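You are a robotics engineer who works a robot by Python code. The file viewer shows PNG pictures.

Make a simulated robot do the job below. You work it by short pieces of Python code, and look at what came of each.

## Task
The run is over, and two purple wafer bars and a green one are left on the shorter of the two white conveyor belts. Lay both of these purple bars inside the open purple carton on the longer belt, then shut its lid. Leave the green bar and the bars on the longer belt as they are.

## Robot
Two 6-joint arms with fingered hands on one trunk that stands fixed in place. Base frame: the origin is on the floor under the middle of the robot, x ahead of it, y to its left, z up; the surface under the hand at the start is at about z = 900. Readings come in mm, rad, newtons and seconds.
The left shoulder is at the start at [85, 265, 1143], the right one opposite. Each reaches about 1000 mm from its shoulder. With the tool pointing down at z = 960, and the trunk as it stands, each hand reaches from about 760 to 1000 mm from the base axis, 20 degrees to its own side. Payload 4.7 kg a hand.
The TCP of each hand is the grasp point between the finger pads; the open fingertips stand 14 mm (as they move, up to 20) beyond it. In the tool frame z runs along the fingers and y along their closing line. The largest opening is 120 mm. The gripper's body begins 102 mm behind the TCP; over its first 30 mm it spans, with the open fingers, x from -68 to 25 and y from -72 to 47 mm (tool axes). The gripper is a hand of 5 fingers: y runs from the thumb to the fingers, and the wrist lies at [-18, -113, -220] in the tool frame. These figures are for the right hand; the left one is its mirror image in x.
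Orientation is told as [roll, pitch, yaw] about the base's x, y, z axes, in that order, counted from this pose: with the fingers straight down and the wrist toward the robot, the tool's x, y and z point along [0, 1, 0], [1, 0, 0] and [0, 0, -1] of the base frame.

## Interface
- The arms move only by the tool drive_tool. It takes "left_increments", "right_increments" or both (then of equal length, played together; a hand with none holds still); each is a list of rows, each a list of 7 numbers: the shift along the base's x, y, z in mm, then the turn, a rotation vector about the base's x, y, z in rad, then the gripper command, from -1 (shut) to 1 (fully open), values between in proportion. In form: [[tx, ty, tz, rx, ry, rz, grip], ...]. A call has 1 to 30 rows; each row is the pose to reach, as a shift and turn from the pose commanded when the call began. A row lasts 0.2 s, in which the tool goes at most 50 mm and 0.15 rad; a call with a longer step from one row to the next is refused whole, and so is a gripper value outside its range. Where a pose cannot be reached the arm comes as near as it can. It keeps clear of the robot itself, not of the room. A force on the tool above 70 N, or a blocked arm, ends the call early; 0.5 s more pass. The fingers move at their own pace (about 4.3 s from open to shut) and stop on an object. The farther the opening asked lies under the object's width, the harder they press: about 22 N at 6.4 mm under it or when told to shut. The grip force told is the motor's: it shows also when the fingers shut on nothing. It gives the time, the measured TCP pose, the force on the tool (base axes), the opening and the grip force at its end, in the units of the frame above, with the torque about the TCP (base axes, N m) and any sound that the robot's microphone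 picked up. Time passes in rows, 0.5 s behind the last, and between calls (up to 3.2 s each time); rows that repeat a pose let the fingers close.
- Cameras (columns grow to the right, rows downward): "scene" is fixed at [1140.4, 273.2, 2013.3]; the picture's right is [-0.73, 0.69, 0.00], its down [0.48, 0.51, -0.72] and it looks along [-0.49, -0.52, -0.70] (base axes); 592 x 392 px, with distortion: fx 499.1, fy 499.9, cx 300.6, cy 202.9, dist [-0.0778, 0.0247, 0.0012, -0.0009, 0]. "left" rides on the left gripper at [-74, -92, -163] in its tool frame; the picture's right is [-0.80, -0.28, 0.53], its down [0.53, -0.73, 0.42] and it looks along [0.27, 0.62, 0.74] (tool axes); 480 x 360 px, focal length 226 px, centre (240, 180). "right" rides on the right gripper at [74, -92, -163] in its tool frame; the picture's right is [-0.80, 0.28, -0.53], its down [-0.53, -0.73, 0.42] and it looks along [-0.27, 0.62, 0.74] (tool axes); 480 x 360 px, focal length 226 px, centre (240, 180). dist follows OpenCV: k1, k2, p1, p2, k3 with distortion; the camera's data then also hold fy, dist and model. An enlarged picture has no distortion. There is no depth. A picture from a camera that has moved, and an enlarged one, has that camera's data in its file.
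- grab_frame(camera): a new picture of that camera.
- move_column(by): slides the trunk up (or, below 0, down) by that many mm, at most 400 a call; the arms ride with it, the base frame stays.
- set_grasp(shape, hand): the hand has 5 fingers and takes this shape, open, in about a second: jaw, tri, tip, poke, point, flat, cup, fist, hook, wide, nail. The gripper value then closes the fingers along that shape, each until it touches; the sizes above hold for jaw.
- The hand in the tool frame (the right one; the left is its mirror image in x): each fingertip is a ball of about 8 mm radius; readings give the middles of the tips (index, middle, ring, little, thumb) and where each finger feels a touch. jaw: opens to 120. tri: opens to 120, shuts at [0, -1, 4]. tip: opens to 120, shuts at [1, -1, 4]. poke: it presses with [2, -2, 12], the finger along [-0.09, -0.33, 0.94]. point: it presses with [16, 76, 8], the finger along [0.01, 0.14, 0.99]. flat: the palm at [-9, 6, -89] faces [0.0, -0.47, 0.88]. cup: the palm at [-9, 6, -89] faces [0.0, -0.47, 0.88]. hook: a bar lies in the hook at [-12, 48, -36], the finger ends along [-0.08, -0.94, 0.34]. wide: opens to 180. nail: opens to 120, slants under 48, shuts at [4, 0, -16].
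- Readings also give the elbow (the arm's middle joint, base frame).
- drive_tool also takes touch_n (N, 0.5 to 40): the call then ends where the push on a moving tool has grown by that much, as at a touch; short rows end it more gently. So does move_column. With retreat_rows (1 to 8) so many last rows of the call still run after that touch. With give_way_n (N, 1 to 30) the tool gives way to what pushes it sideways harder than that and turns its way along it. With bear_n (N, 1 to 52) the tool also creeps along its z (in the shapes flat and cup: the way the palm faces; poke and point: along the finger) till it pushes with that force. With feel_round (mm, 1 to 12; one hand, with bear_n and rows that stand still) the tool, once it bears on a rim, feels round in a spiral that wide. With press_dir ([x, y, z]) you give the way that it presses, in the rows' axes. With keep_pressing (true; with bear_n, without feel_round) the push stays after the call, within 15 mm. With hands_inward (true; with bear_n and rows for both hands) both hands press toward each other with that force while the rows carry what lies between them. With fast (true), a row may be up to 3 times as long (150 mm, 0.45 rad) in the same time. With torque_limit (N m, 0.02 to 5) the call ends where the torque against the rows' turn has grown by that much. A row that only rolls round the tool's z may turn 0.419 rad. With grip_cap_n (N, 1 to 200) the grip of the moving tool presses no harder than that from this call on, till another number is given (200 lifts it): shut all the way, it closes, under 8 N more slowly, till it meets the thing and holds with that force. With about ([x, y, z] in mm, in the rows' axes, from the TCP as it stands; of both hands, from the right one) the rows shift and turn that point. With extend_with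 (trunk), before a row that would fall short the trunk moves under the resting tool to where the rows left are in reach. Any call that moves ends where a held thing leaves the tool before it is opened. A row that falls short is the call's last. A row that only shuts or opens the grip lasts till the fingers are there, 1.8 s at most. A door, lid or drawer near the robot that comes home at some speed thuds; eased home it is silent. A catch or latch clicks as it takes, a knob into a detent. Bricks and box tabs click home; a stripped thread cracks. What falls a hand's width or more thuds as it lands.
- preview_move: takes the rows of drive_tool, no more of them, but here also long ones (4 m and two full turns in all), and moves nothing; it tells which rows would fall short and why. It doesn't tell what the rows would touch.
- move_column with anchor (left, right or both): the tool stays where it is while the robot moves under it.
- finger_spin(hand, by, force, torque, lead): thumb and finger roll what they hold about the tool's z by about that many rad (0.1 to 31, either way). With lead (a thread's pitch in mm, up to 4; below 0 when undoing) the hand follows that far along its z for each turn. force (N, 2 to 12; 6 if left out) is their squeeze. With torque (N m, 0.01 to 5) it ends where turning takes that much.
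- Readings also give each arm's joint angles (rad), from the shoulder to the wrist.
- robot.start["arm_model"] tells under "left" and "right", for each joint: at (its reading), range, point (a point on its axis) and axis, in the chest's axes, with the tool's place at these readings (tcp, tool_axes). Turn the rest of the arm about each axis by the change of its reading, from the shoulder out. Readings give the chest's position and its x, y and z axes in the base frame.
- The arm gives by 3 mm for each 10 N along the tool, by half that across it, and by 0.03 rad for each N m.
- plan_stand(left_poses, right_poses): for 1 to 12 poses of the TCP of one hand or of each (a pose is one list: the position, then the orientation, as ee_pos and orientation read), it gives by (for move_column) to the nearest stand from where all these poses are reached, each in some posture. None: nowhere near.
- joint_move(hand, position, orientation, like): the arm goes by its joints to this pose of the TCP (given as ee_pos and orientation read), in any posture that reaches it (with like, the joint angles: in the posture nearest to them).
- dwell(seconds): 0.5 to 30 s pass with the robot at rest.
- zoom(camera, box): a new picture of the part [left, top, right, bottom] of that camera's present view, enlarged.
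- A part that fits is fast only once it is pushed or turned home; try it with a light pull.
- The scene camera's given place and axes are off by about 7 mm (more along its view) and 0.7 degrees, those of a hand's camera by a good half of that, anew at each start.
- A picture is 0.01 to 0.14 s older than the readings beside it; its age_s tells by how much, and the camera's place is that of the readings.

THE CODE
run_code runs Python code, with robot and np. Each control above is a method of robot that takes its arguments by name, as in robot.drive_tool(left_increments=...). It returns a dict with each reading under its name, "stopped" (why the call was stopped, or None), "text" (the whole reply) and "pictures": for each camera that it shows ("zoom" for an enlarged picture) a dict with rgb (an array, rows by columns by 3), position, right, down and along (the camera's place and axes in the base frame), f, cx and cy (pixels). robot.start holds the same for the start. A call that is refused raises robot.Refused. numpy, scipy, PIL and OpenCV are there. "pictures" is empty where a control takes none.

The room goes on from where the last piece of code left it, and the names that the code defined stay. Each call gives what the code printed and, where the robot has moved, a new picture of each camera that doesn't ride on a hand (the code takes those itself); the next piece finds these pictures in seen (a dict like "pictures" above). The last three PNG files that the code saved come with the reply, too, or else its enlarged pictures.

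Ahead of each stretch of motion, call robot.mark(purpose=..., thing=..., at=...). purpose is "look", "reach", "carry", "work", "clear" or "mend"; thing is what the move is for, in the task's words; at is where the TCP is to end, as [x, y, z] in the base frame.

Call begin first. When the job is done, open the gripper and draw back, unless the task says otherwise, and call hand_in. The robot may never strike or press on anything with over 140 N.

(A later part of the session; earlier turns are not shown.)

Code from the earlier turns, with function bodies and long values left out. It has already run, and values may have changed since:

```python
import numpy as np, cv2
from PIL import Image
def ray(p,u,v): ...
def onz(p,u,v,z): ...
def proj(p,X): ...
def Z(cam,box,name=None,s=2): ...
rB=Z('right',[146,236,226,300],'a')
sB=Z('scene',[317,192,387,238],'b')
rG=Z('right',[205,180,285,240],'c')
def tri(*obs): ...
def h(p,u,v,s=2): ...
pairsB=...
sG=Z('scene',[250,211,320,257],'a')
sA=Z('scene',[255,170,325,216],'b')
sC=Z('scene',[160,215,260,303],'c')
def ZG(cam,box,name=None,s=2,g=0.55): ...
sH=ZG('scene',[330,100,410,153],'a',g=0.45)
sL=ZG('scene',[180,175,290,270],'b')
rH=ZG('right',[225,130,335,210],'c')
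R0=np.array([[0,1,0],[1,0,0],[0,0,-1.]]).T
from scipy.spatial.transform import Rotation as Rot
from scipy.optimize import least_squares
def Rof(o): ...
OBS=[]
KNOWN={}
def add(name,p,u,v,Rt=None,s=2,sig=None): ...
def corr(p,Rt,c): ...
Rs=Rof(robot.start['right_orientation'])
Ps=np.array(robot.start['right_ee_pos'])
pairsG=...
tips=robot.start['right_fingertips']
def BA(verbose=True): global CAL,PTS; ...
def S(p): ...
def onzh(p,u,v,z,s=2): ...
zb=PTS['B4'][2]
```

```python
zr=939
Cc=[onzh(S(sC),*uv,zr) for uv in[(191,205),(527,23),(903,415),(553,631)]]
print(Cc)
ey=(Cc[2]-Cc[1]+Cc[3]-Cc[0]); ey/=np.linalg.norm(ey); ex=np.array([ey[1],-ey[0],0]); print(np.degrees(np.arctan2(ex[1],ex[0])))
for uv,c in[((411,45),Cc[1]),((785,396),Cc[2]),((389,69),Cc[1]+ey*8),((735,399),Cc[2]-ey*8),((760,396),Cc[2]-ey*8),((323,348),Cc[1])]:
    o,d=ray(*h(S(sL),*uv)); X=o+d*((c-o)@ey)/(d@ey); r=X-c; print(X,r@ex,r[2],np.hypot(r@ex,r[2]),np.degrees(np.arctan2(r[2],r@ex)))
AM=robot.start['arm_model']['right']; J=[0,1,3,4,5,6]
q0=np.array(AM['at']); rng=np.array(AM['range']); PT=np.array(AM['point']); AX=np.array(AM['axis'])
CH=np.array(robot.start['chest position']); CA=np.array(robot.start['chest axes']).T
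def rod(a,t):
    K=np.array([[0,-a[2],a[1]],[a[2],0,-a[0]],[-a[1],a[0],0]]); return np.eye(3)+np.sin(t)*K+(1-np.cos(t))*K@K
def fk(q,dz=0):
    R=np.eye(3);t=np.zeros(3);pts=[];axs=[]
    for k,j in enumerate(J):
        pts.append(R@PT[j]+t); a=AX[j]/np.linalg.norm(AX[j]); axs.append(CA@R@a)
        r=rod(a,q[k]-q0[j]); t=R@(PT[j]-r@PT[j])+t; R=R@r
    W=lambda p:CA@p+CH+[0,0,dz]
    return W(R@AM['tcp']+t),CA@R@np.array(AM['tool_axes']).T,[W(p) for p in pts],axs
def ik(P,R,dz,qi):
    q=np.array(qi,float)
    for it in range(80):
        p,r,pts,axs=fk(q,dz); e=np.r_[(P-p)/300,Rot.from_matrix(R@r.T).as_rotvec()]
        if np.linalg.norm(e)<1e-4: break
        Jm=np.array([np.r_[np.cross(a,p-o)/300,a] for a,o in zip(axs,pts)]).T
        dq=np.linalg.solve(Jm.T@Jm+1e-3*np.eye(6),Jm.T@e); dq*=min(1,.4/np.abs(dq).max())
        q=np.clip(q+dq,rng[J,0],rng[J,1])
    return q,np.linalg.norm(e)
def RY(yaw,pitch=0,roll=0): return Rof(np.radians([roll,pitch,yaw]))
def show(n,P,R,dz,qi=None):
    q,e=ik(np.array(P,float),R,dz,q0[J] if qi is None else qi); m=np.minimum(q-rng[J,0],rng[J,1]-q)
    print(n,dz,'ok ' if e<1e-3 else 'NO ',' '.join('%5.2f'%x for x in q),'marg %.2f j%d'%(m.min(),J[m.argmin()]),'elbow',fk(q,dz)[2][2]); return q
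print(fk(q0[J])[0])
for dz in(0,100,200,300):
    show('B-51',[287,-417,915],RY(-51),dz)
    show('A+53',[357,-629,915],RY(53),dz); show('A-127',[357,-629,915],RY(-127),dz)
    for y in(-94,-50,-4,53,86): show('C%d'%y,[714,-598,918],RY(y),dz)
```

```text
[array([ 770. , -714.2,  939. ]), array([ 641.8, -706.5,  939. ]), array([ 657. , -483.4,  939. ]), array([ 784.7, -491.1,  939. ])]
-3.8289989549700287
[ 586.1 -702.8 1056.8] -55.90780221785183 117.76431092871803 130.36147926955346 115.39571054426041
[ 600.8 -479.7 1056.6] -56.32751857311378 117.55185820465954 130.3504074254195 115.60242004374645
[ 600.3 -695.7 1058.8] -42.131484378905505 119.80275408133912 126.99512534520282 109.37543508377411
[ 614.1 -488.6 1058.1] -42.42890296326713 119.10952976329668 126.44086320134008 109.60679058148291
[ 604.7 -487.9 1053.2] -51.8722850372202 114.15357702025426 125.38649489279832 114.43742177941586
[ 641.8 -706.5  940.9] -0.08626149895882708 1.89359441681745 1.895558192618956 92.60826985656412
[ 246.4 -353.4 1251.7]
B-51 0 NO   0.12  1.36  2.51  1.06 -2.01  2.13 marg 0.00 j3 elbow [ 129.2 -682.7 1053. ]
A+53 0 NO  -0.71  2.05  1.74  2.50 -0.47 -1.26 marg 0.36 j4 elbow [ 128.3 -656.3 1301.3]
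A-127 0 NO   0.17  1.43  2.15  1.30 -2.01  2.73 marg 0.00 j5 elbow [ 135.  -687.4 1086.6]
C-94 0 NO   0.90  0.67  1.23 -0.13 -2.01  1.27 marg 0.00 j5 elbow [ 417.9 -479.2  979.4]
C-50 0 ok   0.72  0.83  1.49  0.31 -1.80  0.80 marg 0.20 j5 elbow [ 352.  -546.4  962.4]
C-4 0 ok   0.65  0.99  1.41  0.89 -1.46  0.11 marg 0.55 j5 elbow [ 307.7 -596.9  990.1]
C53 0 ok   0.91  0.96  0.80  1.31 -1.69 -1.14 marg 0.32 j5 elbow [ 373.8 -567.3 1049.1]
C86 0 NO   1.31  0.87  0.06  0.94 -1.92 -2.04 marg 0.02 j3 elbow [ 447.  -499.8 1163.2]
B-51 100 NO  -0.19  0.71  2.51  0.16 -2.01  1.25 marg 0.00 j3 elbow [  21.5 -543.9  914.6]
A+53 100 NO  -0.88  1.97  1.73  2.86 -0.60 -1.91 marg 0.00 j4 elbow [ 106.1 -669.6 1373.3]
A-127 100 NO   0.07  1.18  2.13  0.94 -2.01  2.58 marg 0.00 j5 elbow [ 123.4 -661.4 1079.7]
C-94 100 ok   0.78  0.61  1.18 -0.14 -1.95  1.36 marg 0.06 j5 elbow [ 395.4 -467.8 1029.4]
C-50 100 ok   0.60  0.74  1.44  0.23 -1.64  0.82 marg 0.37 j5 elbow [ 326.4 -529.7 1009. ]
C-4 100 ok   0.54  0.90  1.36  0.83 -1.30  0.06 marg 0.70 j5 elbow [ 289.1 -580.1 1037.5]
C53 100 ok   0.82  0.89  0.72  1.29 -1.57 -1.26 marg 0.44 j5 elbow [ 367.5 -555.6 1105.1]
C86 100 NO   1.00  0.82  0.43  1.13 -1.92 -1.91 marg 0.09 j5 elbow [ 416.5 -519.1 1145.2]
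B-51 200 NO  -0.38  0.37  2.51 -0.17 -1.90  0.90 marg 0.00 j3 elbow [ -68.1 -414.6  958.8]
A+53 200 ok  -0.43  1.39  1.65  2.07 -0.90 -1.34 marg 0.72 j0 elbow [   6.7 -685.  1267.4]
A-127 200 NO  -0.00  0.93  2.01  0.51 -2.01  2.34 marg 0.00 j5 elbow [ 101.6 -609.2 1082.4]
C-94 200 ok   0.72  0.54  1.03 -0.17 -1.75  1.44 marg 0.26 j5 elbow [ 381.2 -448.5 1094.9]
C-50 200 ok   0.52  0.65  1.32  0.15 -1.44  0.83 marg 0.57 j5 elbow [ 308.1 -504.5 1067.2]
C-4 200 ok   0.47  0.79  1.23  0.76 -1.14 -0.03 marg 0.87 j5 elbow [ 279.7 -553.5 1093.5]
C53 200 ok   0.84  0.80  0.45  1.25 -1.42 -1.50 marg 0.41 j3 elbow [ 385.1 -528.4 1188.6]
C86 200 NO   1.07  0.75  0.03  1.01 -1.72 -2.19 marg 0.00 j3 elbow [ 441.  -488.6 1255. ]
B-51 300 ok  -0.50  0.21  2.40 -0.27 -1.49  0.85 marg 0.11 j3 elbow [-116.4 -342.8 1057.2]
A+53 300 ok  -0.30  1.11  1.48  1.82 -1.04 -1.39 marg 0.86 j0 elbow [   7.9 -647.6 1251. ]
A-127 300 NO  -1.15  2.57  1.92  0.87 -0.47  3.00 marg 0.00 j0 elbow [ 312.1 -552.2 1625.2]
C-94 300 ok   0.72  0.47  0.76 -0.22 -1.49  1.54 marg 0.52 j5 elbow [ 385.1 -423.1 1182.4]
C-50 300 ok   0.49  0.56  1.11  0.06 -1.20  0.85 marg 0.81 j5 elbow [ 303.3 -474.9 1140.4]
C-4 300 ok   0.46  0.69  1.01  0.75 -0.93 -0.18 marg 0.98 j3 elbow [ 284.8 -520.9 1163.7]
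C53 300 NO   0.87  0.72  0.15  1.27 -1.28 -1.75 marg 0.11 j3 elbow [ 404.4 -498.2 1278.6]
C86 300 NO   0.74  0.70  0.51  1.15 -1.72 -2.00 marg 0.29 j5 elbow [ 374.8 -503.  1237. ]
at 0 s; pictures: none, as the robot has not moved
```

```python
sP=ZG('scene',[300,0,520,230],'a',g=0.5)
qs=[0,0.8,1.9,0.3,-1.8,2.2]
for dz in(260,280,300,320):
    for z in(915,980,1040,1100): show('A-127 z%d'%z,[357,-629,z],RY(-127),dz,qs)
    for z in(915,960,1000): show('B-51 z%d'%z,[292,-413,z],RY(-51),dz,[-.5,.2,2.4,-.3,-1.5,.85])
    for z in(918,1000,1100): show('C-94 z%d'%z,[717,-642,z],RY(-94),dz,[.7,.5,.8,-.2,-1.5,1.5])
sc=robot.start['pictures']['scene']
for uv in[(392,195),(140,207)]: print(onz(S(sc),*uv,0))
for uv in[(395,280),(365,20),(262,280),(290,20)]: print(onz(S(sc),*uv,900))
```

```text
A-127 z915 260 NO  -0.03  0.80  1.89  0.31 -2.01  2.22 marg 0.00 j5 elbow [  89.7 -573.6 1099.6]
A-127 z980 260 NO   0.00  0.94  2.02  0.53 -2.01  2.35 marg 0.00 j5 elbow [ 102.7 -612.2 1146.6]
A-127 z1040 260 NO   0.05  1.09  2.10  0.79 -2.01  2.50 marg 0.00 j5 elbow [ 116.4 -645.6 1203.2]
A-127 z1100 260 NO   0.10  1.25  2.14  1.04 -2.01  2.63 marg 0.00 j5 elbow [ 127.5 -670.6 1266.4]
B-51 z915 260 ok  -0.45  0.24  2.51 -0.25 -1.65  0.84 marg 0.00 j3 elbow [ -95.9 -358.5 1011.7]
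B-51 z960 260 NO  -0.39  0.31  2.51 -0.21 -1.84  0.86 marg 0.00 j3 elbow [ -70.7 -391.7 1011.6]
B-51 z1000 260 NO  -0.32  0.40  2.51 -0.15 -2.01  0.91 marg 0.00 j3 elbow [ -40.  -429.9 1016.4]
C-94 z918 260 ok   0.75  0.55  0.75 -0.16 -1.50  1.47 marg 0.51 j5 elbow [ 390.  -450.2 1167. ]
C-94 z1000 260 ok   0.75  0.61  0.96 -0.12 -1.70  1.40 marg 0.30 j5 elbow [ 386.7 -471.2 1180.5]
C-94 z1100 260 ok   0.82  0.68  1.09 -0.09 -1.89  1.32 marg 0.11 j5 elbow [ 398.5 -489.4 1217. ]
A-127 z915 280 NO  -0.04  0.76  1.85  0.26 -2.01  2.20 marg 0.00 j5 elbow [  86.9 -562.2 1108.1]
A-127 z980 280 NO  -0.01  0.90  1.98  0.46 -2.01  2.30 marg 0.00 j5 elbow [  98.2 -600.2 1150.4]
A-127 z1040 280 NO   0.03  1.04  2.08  0.70 -2.01  2.45 marg 0.00 j5 elbow [ 112.  -635.2 1203.3]
A-127 z1100 280 NO   0.08  1.20  2.13  0.96 -2.01  2.60 marg 0.00 j5 elbow [ 124.3 -663.4 1265. ]
B-51 z915 280 ok  -0.47  0.21  2.46 -0.27 -1.57  0.84 marg 0.06 j3 elbow [-104.2 -346.4 1032.4]
B-51 z960 280 NO  -0.42  0.28  2.51 -0.23 -1.75  0.85 marg 0.00 j3 elbow [ -83.  -375.8 1031.1]
B-51 z1000 280 NO  -0.36  0.35  2.51 -0.19 -1.94  0.88 marg 0.00 j3 elbow [ -56.3 -409.6 1033.1]
C-94 z918 280 ok   0.76  0.54  0.67 -0.18 -1.43  1.49 marg 0.57 j5 elbow [ 394.1 -444.  1187.5]
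C-94 z1000 280 ok   0.75  0.60  0.92 -0.13 -1.66  1.42 marg 0.35 j5 elbow [ 386.1 -466.6 1195.5]
C-94 z1100 280 ok   0.81  0.67  1.07 -0.10 -1.86  1.34 marg 0.15 j5 elbow [ 395.3 -486.4 1228.4]
A-127 z915 300 NO  -0.04  0.73  1.80  0.21 -2.01  2.17 marg 0.00 j5 elbow [  84.9 -551.1 1117.9]
A-127 z980 300 NO  -0.02  0.85  1.94  0.39 -2.01  2.26 marg 0.00 j5 elbow [  94.1 -588.3 1155.8]
A-127 z1040 300 NO   0.02  0.99  2.05  0.62 -2.01  2.40 marg 0.00 j5 elbow [ 107.3 -624.  1204.3]
A-127 z1100 300 NO   0.06  1.15  2.12  0.88 -2.01  2.55 marg 0.00 j5 elbow [ 120.6 -655.1 1263.9]
B-51 z915 300 ok  -0.49  0.19  2.40 -0.28 -1.50  0.84 marg 0.11 j3 elbow [-110.4 -336.  1053.1]
B-51 z960 300 NO  -0.44  0.24  2.51 -0.25 -1.67  0.84 marg 0.00 j3 elbow [ -93.5 -361.7 1051.5]
B-51 z1000 300 NO  -0.39  0.31  2.51 -0.21 -1.84  0.86 marg 0.00 j3 elbow [ -70.7 -391.7 1051.6]
C-94 z918 300 ok   0.78  0.53  0.58 -0.19 -1.36  1.51 marg 0.54 j3 elbow [ 400.7 -437.  1211. ]
C-94 z1000 300 ok   0.74  0.58  0.87 -0.14 -1.61  1.43 marg 0.40 j5 elbow [ 386.2 -461.7 1211.5]
C-94 z1100 300 ok   0.79  0.65  1.05 -0.10 -1.82  1.36 marg 0.18 j5 elbow [ 392.4 -483.1 1240.4]
A-127 z915 320 NO  -0.04  0.69  1.75  0.17 -2.01  2.16 marg 0.00 j5 elbow [  83.7 -540.5 1128.6]
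A-127 z980 320 NO  -0.03  0.81  1.90  0.32 -2.01  2.23 marg 0.00 j5 elbow [  90.5 -576.5 1162.6]
A-127 z1040 320 NO   0.00  0.94  2.02  0.53 -2.01  2.35 marg 0.00 j5 elbow [ 102.7 -612.2 1206.6]
A-127 z1100 320 NO   0.05  1.09  2.10  0.79 -2.01  2.50 marg 0.00 j5 elbow [ 116.4 -645.6 1263.2]
B-51 z915 320 ok  -0.50  0.17  2.35 -0.30 -1.43  0.84 marg 0.17 j3 elbow [-114.9 -327.1 1073.7]
B-51 z960 320 ok  -0.46  0.22  2.47 -0.27 -1.59  0.84 marg 0.04 j3 elbow [-102.3 -349.3 1072.2]
B-51 z1000 320 NO  -0.42  0.28  2.51 -0.23 -1.75  0.85 marg 0.00 j3 elbow [ -83.  -375.8 1071.1]
C-94 z918 320 ok   0.82  0.51  0.44 -0.21 -1.26  1.54 marg 0.41 j3 elbow [ 412.  -428.1 1240.2]
C-94 z1000 320 ok   0.74  0.57  0.82 -0.15 -1.56  1.45 marg 0.45 j5 elbow [ 387.3 -456.5 1228.6]
C-94 z1100 320 ok   0.78  0.64  1.02 -0.11 -1.79  1.37 marg 0.22 j5 elbow [ 390.  -479.4 1253. ]
[-713.7 -935.1    0. ]
[  419.4 -1886.7     0. ]
[ 379.  -170.5  900. ]
[ -841.7 -1349.8   900. ]
[ 645.1 -426.6  900. ]
[ -557.8 -1625.4   900. ]
at 0 s; pictures: a.png
```

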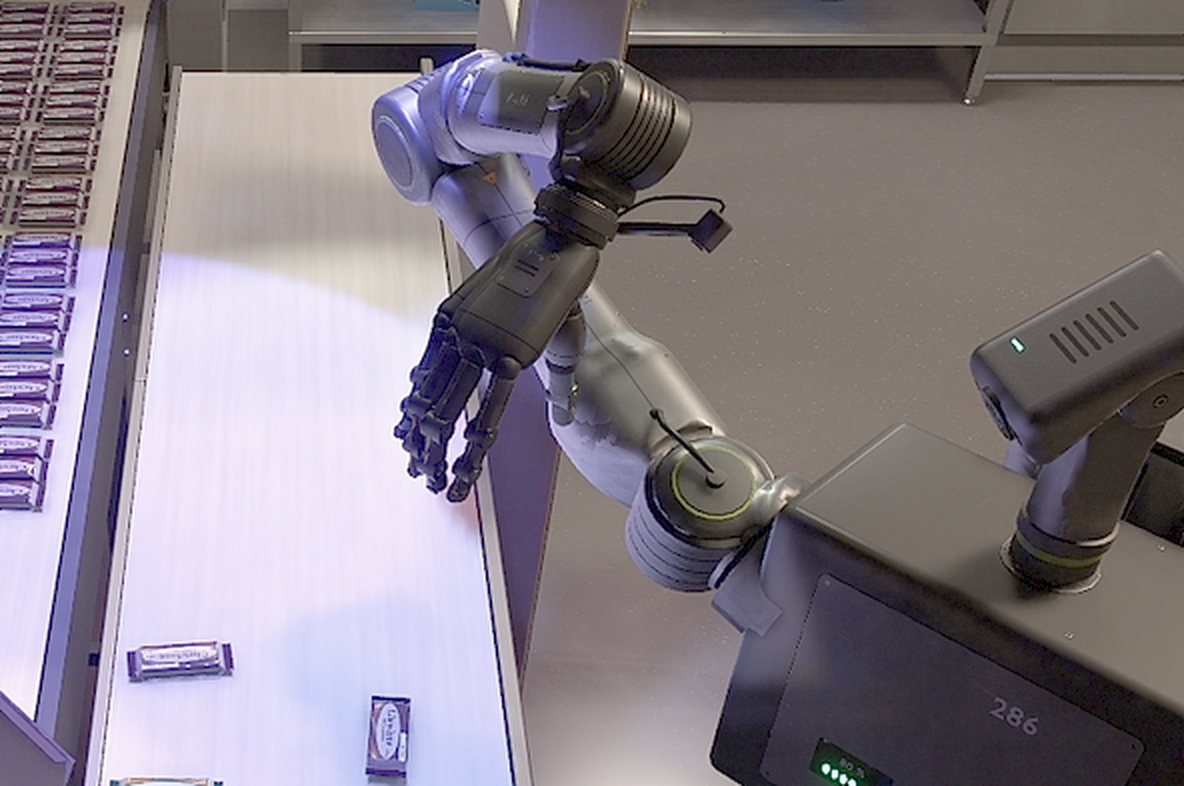

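```python
def pose(P,yaw): return list(map(float,P))+[0,0,float(np.radians(yaw))]
poses=[pose([357,-629,915],53),pose([357,-629,1000],53),pose([292,-413,915],-51),pose([292,-413,950],-51),pose([717,-642,918],-94),pose([723,-557,918],-94),pose([717,-642,1100],-94)]
r=robot.plan_stand(right_poses=poses); print(r['text'])
q=q0[J]
# path 1: out at start trunk
for s in np.linspace(0,1,6):
    q=show('out',Ps+(np.array([370,-610,1150])-Ps)*s,RY(35*s),0,q)
for dz in(80,160,240,320): q=show('rise',[370,-610,1150],RY(35),dz,q)
for s in np.linspace(0,1,4): q=show('down',np.array([370,-610,1150])*(1-s)+s*np.array([357,-629,915]),RY(35+18*s),320,q)
q=q0[J]
for s in np.linspace(0,1,11):
    q=show('direct',(Ps+[0,0,320])*(1-s)+s*np.array([357,-629,990]),RY(53*s),320,q)
```

```text
by: None
out 0 ok   1.23  2.11  2.42  2.30 -1.59  1.04 marg 0.10 j3 elbow [   5.7 -639.5 1336.3]
out 0 NO   1.13  2.08  2.37  2.09 -1.57  0.79 marg 0.14 j3 elbow [  24.1 -642.4 1337.5]
out 0 NO   1.05  2.01  2.30  1.98 -1.57  0.60 marg 0.21 j3 elbow [  53.3 -650.4 1328.7]
out 0 NO   0.91  1.95  2.18  1.96 -1.57  0.40 marg 0.33 j3 elbow [  80.9 -657.5 1315.6]
out 0 NO   0.76  1.75  2.07  1.79 -1.50  0.24 marg 0.44 j3 elbow [ 143.1 -674.3 1255.4]
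out 0 NO   0.68  1.69  1.88  1.78 -1.50  0.01 marg 0.51 j5 elbow [ 156.4 -678.2 1230.1]
rise 80 NO   0.46  1.61  1.85  1.79 -1.50 -0.13 marg 0.51 j5 elbow [ 157.1 -685.2 1261.9]
rise 160 NO   0.10  1.64  1.98  1.62 -1.06 -0.07 marg 0.53 j3 elbow [ 114.1 -691.7 1331.1]
rise 240 NO  -0.23  1.63  1.93  1.61 -0.79 -0.24 marg 0.59 j3 elbow [  73.5 -694.3 1399.9]
rise 320 NO  -0.72  1.85  1.83  2.46 -0.40 -1.14 marg 0.40 j4 elbow [  73.5 -681.4 1562.3]
down 320 NO  -0.72  1.85  1.83  2.46 -0.40 -1.14 marg 0.40 j4 elbow [  73.5 -681.4 1562.3]
down 320 ok  -0.59  1.58  1.80  2.20 -0.59 -1.16 marg 0.56 j0 elbow [  15.4 -691.9 1467.4]
down 320 ok  -0.40  1.26  1.64  1.91 -0.87 -1.21 marg 0.76 j0 elbow [  -3.  -671.7 1336.8]
down 320 ok  -0.27  1.06  1.43  1.79 -1.05 -1.42 marg 0.88 j0 elbow [  11.3 -638.6 1252.9]
direct 320 ok   1.23  2.11  2.42  2.30 -1.59  1.04 marg 0.10 j3 elbow [   5.7 -639.5 1656.3]
direct 320 NO   1.15  2.09  2.51  2.10 -1.52  0.93 marg 0.00 j3 elbow [  20.2 -641.8 1657.5]
direct 320 NO   1.08  1.99  2.51  1.97 -1.52  0.89 marg 0.00 j3 elbow [  60.7 -653.3 1643.8]
direct 320 NO   0.84  1.73  2.51  1.75 -1.52  0.82 marg 0.00 j3 elbow [ 151.3 -673.1 1575.9]
direct 320 NO   0.52  1.62  2.51  1.59 -1.52  0.75 marg 0.00 j3 elbow [ 162.1 -683.5 1509.6]
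direct 320 NO  -0.14  1.93  2.51  1.47 -0.79  0.43 marg 0.00 j3 elbow [ 102.  -668.  1603.4]
direct 320 NO  -0.28  1.62  2.33  1.50 -0.79  0.02 marg 0.18 j3 elbow [  66.1 -694.5 1476.1]
direct 320 NO  -0.79  1.93  2.05  2.38 -0.23 -1.02 marg 0.36 j0 elbow [  95.4 -673.3 1585.9]
direct 320 NO  -0.83  1.84  1.94  2.74 -0.36 -1.57 marg 0.12 j4 elbow [  66.1 -681.9 1560.3]
direct 320 ok  -0.56  1.49  1.80  2.11 -0.68 -1.22 marg 0.59 j0 elbow [  -0.  -689.3 1432.8]
direct 320 ok  -0.36  1.25  1.59  1.94 -0.97 -1.34 marg 0.79 j0 elbow [   3.6 -670.3 1328.9]
at 0 s; pictures: scene
```

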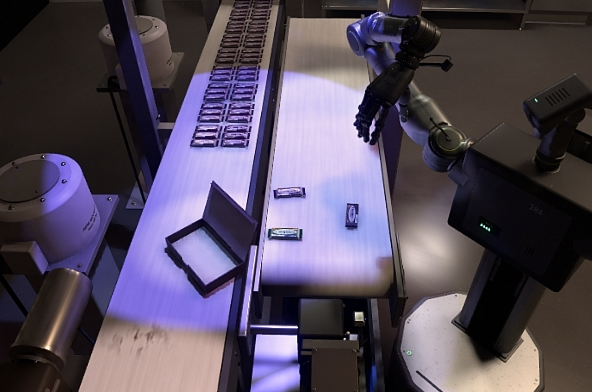

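```python
for p_ in poses: print(np.array(p_),robot.plan_stand(right_poses=[p_])['text'])
def pose2(P,R): return list(map(float,P))+list(map(float,Rot.from_matrix(R@R0.T).as_euler('xyz')))
def RT(yaw,pitch=0,roll=0): # pitch about the tool's lateral axis, roll about the closing line
    return Rof(np.radians([roll,pitch,yaw]))
for yaw,pit,rol in[(-51,0,-10),(-51,0,10),(-51,0,20),(-51,0,-20),(-51,10,0),(-51,-10,0),(-51,-20,0),(129,0,0),(39,0,0)]:
    print(yaw,pit,rol,robot.plan_stand(right_poses=[pose2([292,-413,915],RT(yaw,pit,rol))])['text'])
    show('  ',[292,-413,915],RT(yaw,pit,rol),320,[-.5,.2,2.4,-.3,-1.5,.85] if yaw<0 else [-.3,.7,1.8,1,-1.5,-1.8])
```

```text
[ 357.  -629.   915.     0.     0.     0.9] by: 200.0
[ 357.  -629.  1000.     0.     0.     0.9] by: 300.0
[ 292.  -413.   915.     0.     0.    -0.9] by: 300.0
[ 292.  -413.   950.     0.     0.    -0.9] by: 300.0
[ 717.  -642.   918.     0.     0.    -1.6] by: 0.0
[ 723.  -557.   918.     0.     0.    -1.6] by: 100.0
[ 717.  -642.  1100.     0.     0.    -1.6] by: 200.0
-51 0 -10 by: 300.0
   320 ok  -0.42  0.07  2.32 -0.47 -1.55  0.67 marg 0.19 j3 elbow [ -80.4 -289.  1055.7]
-51 0 10 by: -300.0
   320 ok  -0.58  0.26  2.34 -0.16 -1.25  1.01 marg 0.17 j3 elbow [-149.  -361.7 1098.3]
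-51 0 20 by: 300.0
   320 ok  -0.66  0.34  2.30 -0.06 -1.02  1.16 marg 0.21 j3 elbow [-178.4 -388.5 1125.4]
-51 0 -20 by: 300.0
   320 ok  -0.36 -0.02  2.26 -0.67 -1.61  0.52 marg 0.25 j3 elbow [ -49.  -252.8 1045.6]
-51 10 0 by: 300.0
   320 ok  -0.42  0.32  2.34 -0.06 -1.62  0.94 marg 0.18 j3 elbow [ -86.2 -395.  1078.3]
-51 -10 0 by: 300.0
   320 ok  -0.58  0.02  2.31 -0.51 -1.17  0.82 marg 0.20 j3 elbow [-139.  -261.  1080.6]
-51 -20 0 by: 300.0
   320 ok  -0.64 -0.10  2.25 -0.74 -0.89  0.90 marg 0.26 j3 elbow [-155.  -207.3 1093.9]
129 0 0 by: 0.0
   320 ok  -0.12  0.64  1.89  1.25 -2.00 -1.92 marg 0.01 j5 elbow [  51.9 -521.5 1113.9]
39 0 0 by: 200.0
   320 ok  -0.52  0.77  2.13  1.03 -0.92 -0.58 marg 0.38 j3 elbow [-104.1 -551.7 1185.9]
at 0 s; pictures: scene
```

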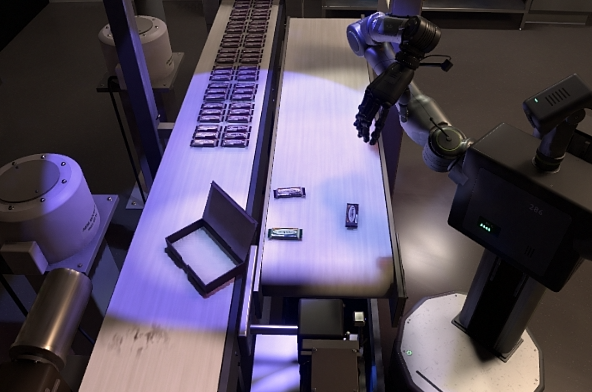

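```python
for i in(0,1,3,4,5,6): print(np.array(poses[i]),robot.plan_stand(right_poses=[poses[2],poses[i]])['text'])
for P,y in[([712,-636,918],-94),([712,-625,918],-94),([712,-636,918],-80),([712,-650,918],-4),([712,-640,918],-50)]:
    print(P,y,robot.plan_stand(right_poses=[poses[2],pose(P,y)])['text']); show('',P,RY(y),300,[.7,.5,.8,-.2,-1.5,1.5])
```

```text
[ 357.  -629.   915.     0.     0.     0.9] by: 300.0
[ 357.  -629.  1000.     0.     0.     0.9] by: 300.0
[ 292.  -413.   950.     0.     0.    -0.9] by: 300.0
[ 717.  -642.   918.     0.     0.    -1.6] by: None
[ 723.  -557.   918.     0.     0.    -1.6] by: None
[ 717.  -642.  1100.     0.     0.    -1.6] by: 300.0
[712, -636, 918] -94 by: None
 300 ok   0.75  0.52  0.65 -0.19 -1.40  1.51 marg 0.60 j5 elbow [ 391.1 -438.5 1199.7]
[712, -625, 918] -94 by: None
 300 ok   0.73  0.51  0.69 -0.19 -1.43  1.52 marg 0.57 j5 elbow [ 388.1 -434.8 1193.4]
[712, -636, 918] -80 by: 300.0
 300 ok   0.64  0.54  0.84 -0.13 -1.35  1.30 marg 0.66 j5 elbow [ 356.9 -455.9 1173.5]
[712, -650, 918] -4 by: -300.0
 300 ok   0.52  0.74  0.83  0.88 -0.87 -0.35 marg 0.79 j3 elbow [ 299.1 -534.8 1188.8]
[712, -640, 918] -50 by: -300.0
 300 ok   0.51  0.62  1.02  0.12 -1.12  0.81 marg 0.89 j5 elbow [ 306.  -493.8 1156.6]
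at 0 s; pictures: scene
```

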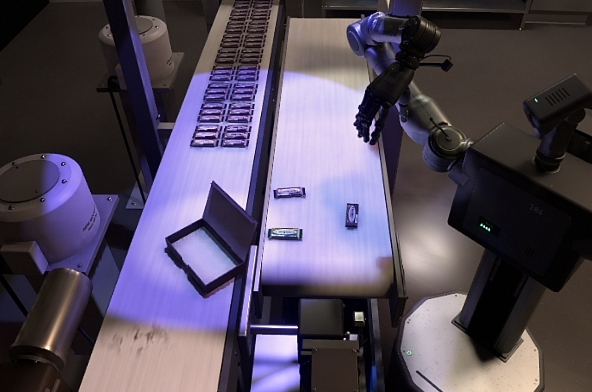

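```python
def detJ(q):
    p,r,pts,axs=fk(q); return np.linalg.det(np.array([np.r_[np.cross(a,p-o)/300,a] for a,o in zip(axs,pts)]))
qA=show('Apre',[357,-629,1000],RY(53),320,[-.36,1.25,1.59,1.94,-.97,-1.34])
path=[]
for s in np.linspace(0,1,11):
    q=q0[J]*(1-s)+qA*s; p,r,pts,_=fk(q,320); path.append((p,r))
    print('%.1f'%s,p,np.degrees(Rot.from_matrix(r@R0.T).as_euler('xyz')),'det %.2f'%detJ(q),pts[2])
def rows_from(P0,Rr0,path,g=1,dz=0): return [list(map(float,np.r_[np.array(p)-[0,0,dz]-P0,Rot.from_matrix(r@Rr0.T).as_rotvec(),g])) for p,r in path]
pp=path[1:]+[([357,-629,915],RY(53)),([357,-629,980],RY(53)),([450,-630,1100],RY(20)),([600,-635,1120],RY(-40)),([717,-642,1080],RY(-94)),([717,-642,1000],RY(-94)),([717,-642,918],RY(-94)),([717,-642,1100],RY(-94)),([560,-560,1110],RY(-65)),([400,-480,1030],RY(-51)),([292,-413,950],RY(-51)),([292,-413,915],RY(-51))]
r=robot.preview_move(right_increments=rows_from(Ps,Rs,pp,1,320)); print(r['text'])
```

```text
Apre 320 ok  -0.38  1.28  1.60  1.96 -0.96 -1.33 marg 0.77 j0 elbow [   3.7 -673.9 1340.8]
0.0 [ 246.4 -353.4 1571.7] [-0.  -0.1  0. ] det 0.15 [   8.3 -641.3 1654. ]
0.1 [ 285.7 -354.4 1566.6] [ 0.6  4.1 12.2] det 0.10 [  48.4 -649.6 1649.4]
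0.2 [ 329.2 -361.5 1550.9] [ 3.   6.1 23.3] det 0.02 [  84.3 -658.6 1633. ]
0.3 [ 374.2 -375.  1522.6] [ 5.7  5.8 32.7] det -0.08 [ 113.1 -667.8 1606.4]
0.4 [ 416.8 -395.2 1480.3] [ 7.9  3.7 40.2] det -0.21 [ 132.5 -676.5 1571.3]
0.5 [ 452.6 -422.2 1423.7] [ 9.   0.8 45.5] det -0.35 [ 140.7 -684.  1530.5]
0.6 [ 476.5 -455.7 1353.5] [ 8.8 -2.  48.9] det -0.51 [ 136.7 -689.5 1486.6]
0.7 [ 483.4 -495.  1271.6] [ 7.5 -4.  50.8] det -0.68 [ 120.1 -692.1 1442.8]
0.8 [ 468.3 -538.6 1181.8] [ 5.3 -4.6 51.8] det -0.85 [  91.5 -690.8 1402.1]
0.9 [ 427.  -584.2 1089.1] [ 2.7 -3.3 52.4] det -1.01 [  52.1 -685.  1367.2]
1.0 [ 357. -629. 1000.] [ 0.  0. 53.] det -1.15 [   3.7 -673.9 1340.8]
right hand would fall short: row 2, 3 (row 2: the arm can't take that pose from this posture; short by 23.0 mm and 0.105 rad; another posture of the arm reaches the last pose; with extend_with the robot looks for a place from which the rows are in reach)
right fingertips at the last pose, as now bent (base frame): [[339.0, -462.0, 591.0], [323.0, -474.0, 590.0], [308.0, -488.0, 595.0], [293.0, -498.0, 617.0], [247.0, -360.0, 592.0]]
at 0 s; pictures: scene
```

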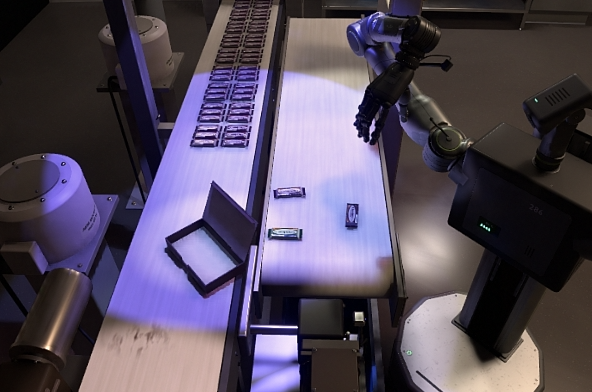

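```python
for W,yw in[([470,-520,1100],40),([460,-560,1100],48),([480,-560,1110],35)]:
    q=[.6,1.4,2.0,1.9,-1.5,-.2]
    for dz in(0,75,150,225,310):
        q=show(str(W),W,RY(yw),dz,q); print('      det %.2f'%detJ(q))
        if dz==0: qW=q.copy()
    for s in np.linspace(0.25,1,4):
        q=show('  down',np.array(W)*(1-s)+s*np.array([357,-629,975]),RY(yw+(53-yw)*s),310,q); print('      det %.2f'%detJ(q))
    print([fk(q0[J]*(1-s)+qW*s)[0] for s in np.linspace(0,1,6)])
```

```text
[470, -520, 1100] 0 NO  -0.07  2.16  1.86  2.40 -0.76 -0.57 marg 0.40 j1 elbow [ 108.7 -622.  1373.5]
      det 0.30
[470, -520, 1100] 75 NO  -0.28  2.17  1.92  2.40 -0.55 -0.66 marg 0.40 j1 elbow [ 128.9 -624.2 1439.8]
      det 0.22
[470, -520, 1100] 150 NO  -0.35  2.03  1.96  2.33 -0.52 -0.72 marg 0.53 j4 elbow [ 115.2 -654.3 1462.5]
      det 0.09
[470, -520, 1100] 225 NO  -0.76  2.29  1.90  2.86 -0.35 -1.83 marg 0.00 j4 elbow [ 197.4 -607.3 1582.4]
      det 0.22
[470, -520, 1100] 310 NO  -1.13  2.56  1.57  2.86 -0.67 -2.27 marg 0.00 j4 elbow [ 309.7 -551.9 1639.3]
      det 0.85
  down 310 NO  -1.15  2.55  1.52  2.86 -0.70 -2.37 marg 0.00 j0 elbow [ 306.9 -557.3 1634.4]
      det 0.89
  down 310 NO  -1.15  2.54  1.48  2.86 -0.71 -2.48 marg 0.00 j0 elbow [ 303.6 -560.4 1633.8]
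      det 0.90
  down 310 NO  -1.15  2.53  1.45  2.86 -0.72 -2.58 marg 0.00 j0 elbow [ 299.9 -563.9 1633.2]
      det 0.91
  down 310 NO  -1.15  2.51  1.42  2.86 -0.73 -2.68 marg 0.00 j0 elbow [ 296.  -567.6 1632.5]
      det 0.91
[array([ 246.4, -353.4, 1251.7]), array([ 288.2, -347.8, 1249.7]), array([ 344.1, -357.6, 1237. ]), array([ 407.4, -386.1, 1207.6]), array([ 467.8, -436. , 1159.2]), array([ 514.1, -507.9, 1094.4])]
[460, -560, 1100] 0 NO  -0.08  2.11  1.73  2.51 -0.93 -0.86 marg 0.35 j4 elbow [ 108.1 -634.6 1353.5]
      det 0.31
[460, -560, 1100] 75 NO  -0.27  2.09  1.79  2.51 -0.74 -0.95 marg 0.35 j4 elbow [ 119.9 -640.5 1414.5]
      det 0.23
[460, -560, 1100] 150 NO  -0.46  2.07  1.81  2.66 -0.63 -1.19 marg 0.20 j4 elbow [ 126.1 -647.6 1472.8]
      det 0.17
[460, -560, 1100] 225 NO  -0.79  2.24  1.77  2.86 -0.55 -1.86 marg 0.00 j4 elbow [ 185.1 -621.  1567.3]
      det 0.33
[460, -560, 1100] 310 NO  -1.15  2.52  1.47  2.86 -0.79 -2.28 marg 0.00 j0 elbow [ 297.4 -566.3 1632.7]
      det 0.96
  down 310 NO  -1.15  2.52  1.45  2.86 -0.78 -2.38 marg 0.00 j0 elbow [ 297.8 -565.9 1632.8]
      det 0.96
  down 310 NO  -1.15  2.52  1.43  2.86 -0.77 -2.48 marg 0.00 j0 elbow [ 297.4 -566.2 1632.7]
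      det 0.95
  down 310 NO  -1.15  2.52  1.42  2.86 -0.75 -2.58 marg 0.00 j0 elbow [ 296.8 -566.9 1632.6]
      det 0.93
  down 310 NO  -1.15  2.51  1.42  2.86 -0.73 -2.68 marg 0.00 j0 elbow [ 296.  -567.6 1632.5]
      det 0.91
[array([ 246.4, -353.4, 1251.7]), array([ 284.8, -353.6, 1252.8]), array([ 339.5, -369.8, 1242.3]), array([ 402.6, -405.5, 1212.9]), array([ 462.1, -463.8, 1162.3]), array([ 504.4, -545.9, 1094.3])]
[480, -560, 1110] 0 NO  -0.07  2.14  1.76  2.39 -0.82 -0.56 marg 0.43 j1 elbow [ 107.8 -627.8 1364.7]
      det 0.32
[480, -560, 1110] 75 NO  -0.28  2.15  1.82  2.39 -0.59 -0.63 marg 0.42 j1 elbow [ 126.7 -629.1 1432.6]
      det 0.24
[480, -560, 1110] 150 NO  -0.42  2.09  1.86  2.43 -0.48 -0.76 marg 0.43 j4 elbow [ 127.5 -644.  1479.8]
      det 0.14
[480, -560, 1110] 225 NO  -0.72  2.20  1.85  2.86 -0.36 -1.54 marg 0.00 j4 elbow [ 168.9 -627.5 1565.7]
      det 0.18
[480, -560, 1110] 310 NO  -1.13  2.51  1.52  2.86 -0.66 -2.16 marg 0.00 j4 elbow [ 291.9 -567.9 1637.7]
      det 0.80
  down 310 NO  -1.15  2.51  1.47  2.86 -0.71 -2.29 marg 0.00 j0 elbow [ 294.4 -569.  1632.2]
      det 0.86
  down 310 NO  -1.15  2.51  1.44  2.86 -0.72 -2.42 marg 0.00 j0 elbow [ 295.6 -567.9 1632.4]
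      det 0.89
  down 310 NO  -1.15  2.51  1.43  2.86 -0.73 -2.55 marg 0.00 j0 elbow [ 296.  -567.6 1632.5]
      det 0.91
  down 310 NO  -1.15  2.51  1.42  2.86 -0.73 -2.68 marg 0.00 j0 elbow [ 296.  -567.6 1632.5]
      det 0.91
[array([ 246.4, -353.4, 1251.7]), array([ 290.9, -350.6, 1255.3]), array([ 350.7, -365.6, 1246.6]), array([ 417.6, -402.1, 1219. ]), array([ 479.6, -462.3, 1170.8]), array([ 523.7, -546.3, 1105.9])]
at 0 s; pictures: none, as the robot has not moved
```

```python
def chk(path,dz,q):
    worst=-9;mm=9;ok=True
    for i,(P,R) in enumerate(path):
        d=dz[i] if hasattr(dz,'__len__') else dz
        q,e=ik(np.array(P,float),R,d,q); ok&=e<1e-3; worst=max(worst,detJ(q)); mm=min(mm,np.minimum(q-rng[J,0],rng[J,1]-q).min())
    return ok,round(worst,2),round(mm,2),q
for x in(520,560,600,640):
  for y in(-450,-550,-650):
    for yw in(0,30,53):
        W=np.array([x,y,1150.]); dzs=list(np.linspace(0,310,7))
        a=chk([(W,RY(yw))]*7,dzs,[.8,1.2,1.6,1.5,-1.6,0])
        if a[0]:
            b=chk([(W*(1-s)+s*np.array([357,-629,975]),RY(yw+(53-yw)*s)) for s in np.linspace(0,1,7)],310,a[3])
            print(x,y,yw,a[:3],b[:3])
```

```text
520 -450 0 (np.True_, np.float64(-0.58), np.float64(0.19)) (np.True_, np.float64(-0.66), np.float64(0.27))
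520 -450 30 (np.True_, np.float64(-0.62), np.float64(0.41)) (np.True_, np.float64(-0.84), np.float64(0.44))
520 -450 53 (np.True_, np.float64(-0.93), np.float64(0.3)) (np.True_, np.float64(-1.05), np.float64(0.59))
520 -550 30 (np.True_, np.float64(-0.25), np.float64(0.59)) (np.True_, np.float64(-0.86), np.float64(0.67))
520 -550 53 (np.True_, np.float64(-0.86), np.float64(0.3)) (np.True_, np.float64(-1.13), np.float64(0.72))
520 -650 30 (np.True_, np.float64(-0.32), np.float64(0.51)) (np.True_, np.float64(-0.98), np.float64(0.8))
520 -650 53 (np.True_, np.float64(-1.0), np.float64(0.14)) (np.True_, np.float64(-1.23), np.float64(0.63))
560 -450 0 (np.True_, np.float64(-0.87), np.float64(0.07)) (np.True_, np.float64(-0.8), np.float64(0.38))
560 -450 30 (np.True_, np.float64(-1.01), np.float64(0.27)) (np.True_, np.float64(-1.0), np.float64(0.54))
560 -450 53 (np.True_, np.float64(-1.29), np.float64(0.19)) (np.True_, np.float64(-1.16), np.float64(0.56))
560 -550 0 (np.True_, np.float64(-0.68), np.float64(0.36)) (np.True_, np.float64(-0.8), np.float64(0.57))
560 -550 30 (np.True_, np.float64(-0.9), np.float64(0.37)) (np.True_, np.float64(-1.05), np.float64(0.76))
560 -550 53 (np.True_, np.float64(-1.29), np.float64(0.17)) (np.True_, np.float64(-1.22), np.float64(0.61))
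560 -650 0 (np.True_, np.float64(-0.54), np.float64(0.5)) (np.True_, np.float64(-0.85), np.float64(0.8))
560 -650 30 (np.True_, np.float64(-0.99), np.float64(0.32)) (np.True_, np.float64(-1.16), np.float64(0.8))
560 -650 53 (np.True_, np.float64(-1.24), np.float64(0.04)) (np.True_, np.float64(-1.26), np.float64(0.53))
600 -450 0 (np.True_, np.float64(-1.15), np.float64(0.01)) (np.True_, np.float64(-0.93), np.float64(0.43))
600 -450 30 (np.True_, np.float64(-1.34), np.float64(0.18)) (np.True_, np.float64(-1.11), np.float64(0.59))
600 -450 53 (np.True_, np.float64(-1.6), np.float64(0.11)) (np.True_, np.float64(-1.22), np.float64(0.49))
600 -550 0 (np.True_, np.float64(-1.11), np.float64(0.23)) (np.True_, np.float64(-0.95), np.float64(0.67))
600 -550 30 (np.True_, np.float64(-1.32), np.float64(0.25)) (np.True_, np.float64(-1.17), np.float64(0.72))
600 -550 53 (np.True_, np.float64(-1.56), np.float64(0.08)) (np.True_, np.float64(-1.26), np.float64(0.52))
600 -650 0 (np.True_, np.float64(-1.09), np.float64(0.35)) (np.True_, np.float64(-1.02), np.float64(0.8))
600 -650 30 (np.True_, np.float64(-1.36), np.float64(0.22)) (np.True_, np.float64(-1.23), np.float64(0.73))
640 -450 30 (np.True_, np.float64(-1.65), np.float64(0.13)) (np.True_, np.float64(-1.19), np.float64(0.55))
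640 -450 53 (np.True_, np.float64(-1.84), np.float64(0.06)) (np.True_, np.float64(-1.26), np.float64(0.44))
640 -550 0 (np.True_, np.float64(-1.46), np.float64(0.16)) (np.True_, np.float64(-1.06), np.float64(0.64))
640 -550 30 (np.True_, np.float64(-1.65), np.float64(0.19)) (np.True_, np.float64(-1.23), np.float64(0.65))
640 -550 53 (np.True_, np.float64(-1.7), np.float64(0.04)) (np.True_, np.float64(-1.26), np.float64(0.46))
640 -650 0 (np.True_, np.float64(-1.47), np.float64(0.27)) (np.True_, np.float64(-1.13), np.float64(0.79))
640 -650 30 (np.True_, np.float64(-1.51), np.float64(0.17)) (np.True_, np.float64(-1.26), np.float64(0.66))
at 0 s; pictures: none, as the robot has not moved
```

```python
W=np.array([505,-490,1150.]); yw=52
qW=show('W',W,RY(yw),0,[.8,1.2,1.6,1.5,-1.6,0])
a=chk([(W,RY(yw))]*7,list(np.linspace(0,310,7)),qW); print(a)
print([fk(q0[J]*(1-s)+qW*s)[0] for s in np.linspace(0,1,6)])
assert a[0] and a[1]<-0.4
def brief(r):
    global LAST; LAST=r
    print('t',r['time'],'stop',r['stopped'],'pos',r['right_ee_pos'],'ori',np.degrees(r['right_orientation']),'F',r['right_contact_force'],'w',r['right_grip_width'],'gf',r['right_grasp_force'],'\n q',r['right_joint angles'],'chest',r['chest position'])
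robot.mark(purpose='reach',thing='far purple wafer bar on the shorter belt',at=[357,-629,917])
r=robot.joint_move(hand='right',position=W.tolist(),orientation=[0,0,float(np.radians(yw))],like=[float(x) for x in np.insert(qW,2,0)]); brief(r)
if r['stopped'] is None:
    r=robot.move_column(by=305,anchor='right'); brief(r); print(r['text'])
p1=ZG('right',[0,0,480,360],'a',g=0.8); R1=Rof(r['right_orientation'])
```

```text
W 0 ok   0.69  1.52  1.74  2.00 -1.61 -0.36 marg 0.40 j5 elbow [ 202.9 -675.6 1171.9]
(np.True_, np.float64(-0.67), np.float64(0.4), array([ 0.1,  1.2,  1.9,  1.6, -1.2, -0.6]))
[array([ 246.4, -353.4, 1251.7]), array([ 291.4, -367.2, 1267. ]), array([ 344.1, -389.1, 1267.5]), array([ 400.9, -418.1, 1249.8]), array([ 456.6, -452.5, 1211. ]), array([ 505., -490., 1150.])]
t 4.0 stop None pos [505.1, -490.3, 1150.5] ori [ 0.1  0.  51.9] F [0.2, 0.2, -0.5] w 119.8 gf 0.0 
 q [0.675, 1.543, 0.0, 1.754, 2.018, -1.592, -0.363] chest [4.7, -0.2, 1137.6]
t 9.0 stop None pos [504.6, -489.9, 1149.7] ori [ 0.1  0.  51.9] F [-0.1, 0.3, -0.1] w 119.8 gf 0.1 
 q [0.112, 1.257, 0.0, 1.899, 1.651, -1.22, -0.583] chest [5.2, -0.7, 1442.0]
time: 9.0
left_ee_pos: [684.5, 493.2, 1310.3]
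left_orientation: [-0.001, 0.002, 0.001]
left_contact_force: [0.5, 0.3, 0.1]
left_ft_torque: [-0.01, 0.01, -0.03]
left_grip_width: 119.8
left_grasp_force: 0.1
left_shape: jaw
left_fingertips: [[-6.7, 68.1, 3.9], [13.0, 67.9, 4.9], [33.9, 68.6, -0.4], [51.2, 66.9, -22.4], [0.2, -69.1, 3.1]]
left_joint angles: [0.745, 0.984, 0.0, 1.712, 0.935, -1.73, 0.316]
left_elbow: [334.6, 587.6, 1315.9]
right_ee_pos: [504.6, -489.9, 1149.7]
right_orientation: [0.002, 0.0, 0.906]
right_contact_force: [-0.1, 0.3, -0.1]
right_ft_torque: [0.02, -0.02, 0.01]
right_grip_width: 119.8
right_grasp_force: 0.1
right_shape: jaw
right_fingertips: [[7.8, 67.7, 3.4], [-12.5, 68.7, 5.8], [-32.3, 68.8, -0.2], [-50.6, 67.7, -22.0], [0.0, -69.6, 3.4]]
right_joint angles: [0.112, 1.257, 0.0, 1.899, 1.651, -1.22, -0.583]
right_elbow: [129.5, -671.1, 1314.3]
trunk travel left (down, up): [-919.0, 21.0]
chest position: [5.2, -0.7, 1442.0]
chest axes: [[1.0, 0.0, -0.0034], [0.0, 1.0, 0.0003], [0.0034, -0.0003, 1.0]]
at 9 s; pictures: scene, a.png
```

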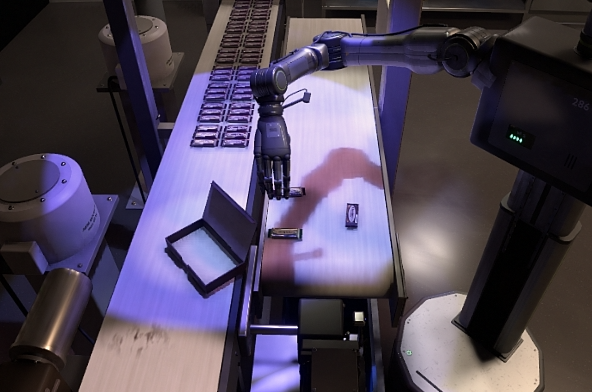

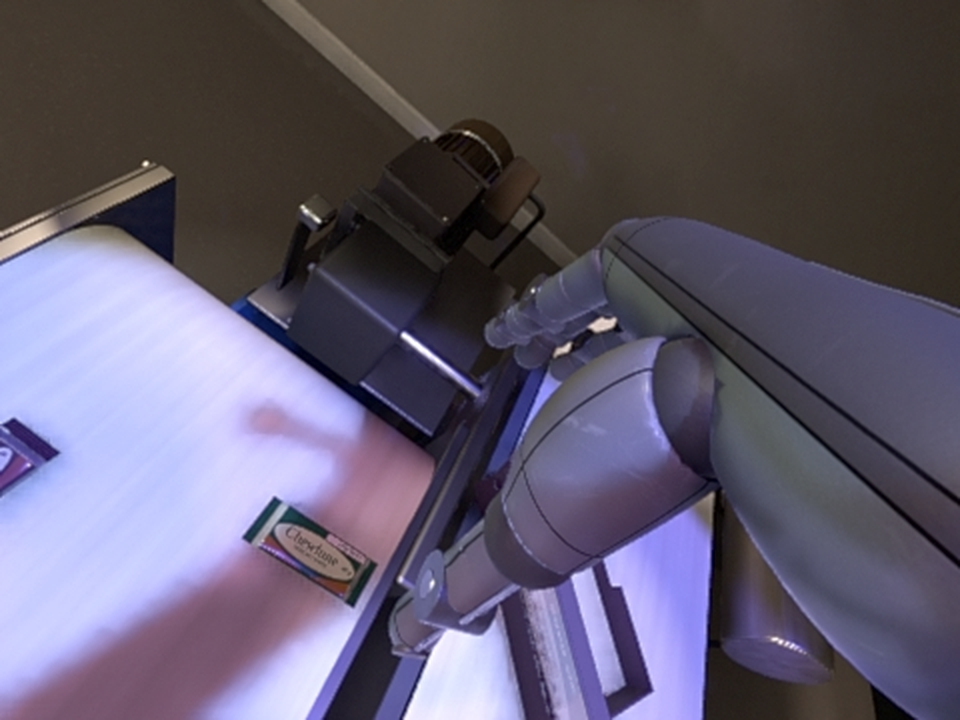

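```python
r1G=ZG('right',[105,238,205,313],'a',g=0.8); r1C=ZG('right',[235,275,348,360],'b',g=0.7); r1B=ZG('right',[0,195,80,255],'c',g=0.8)
```

```text
at 9 s; pictures: a.png, b.png, c.png
```

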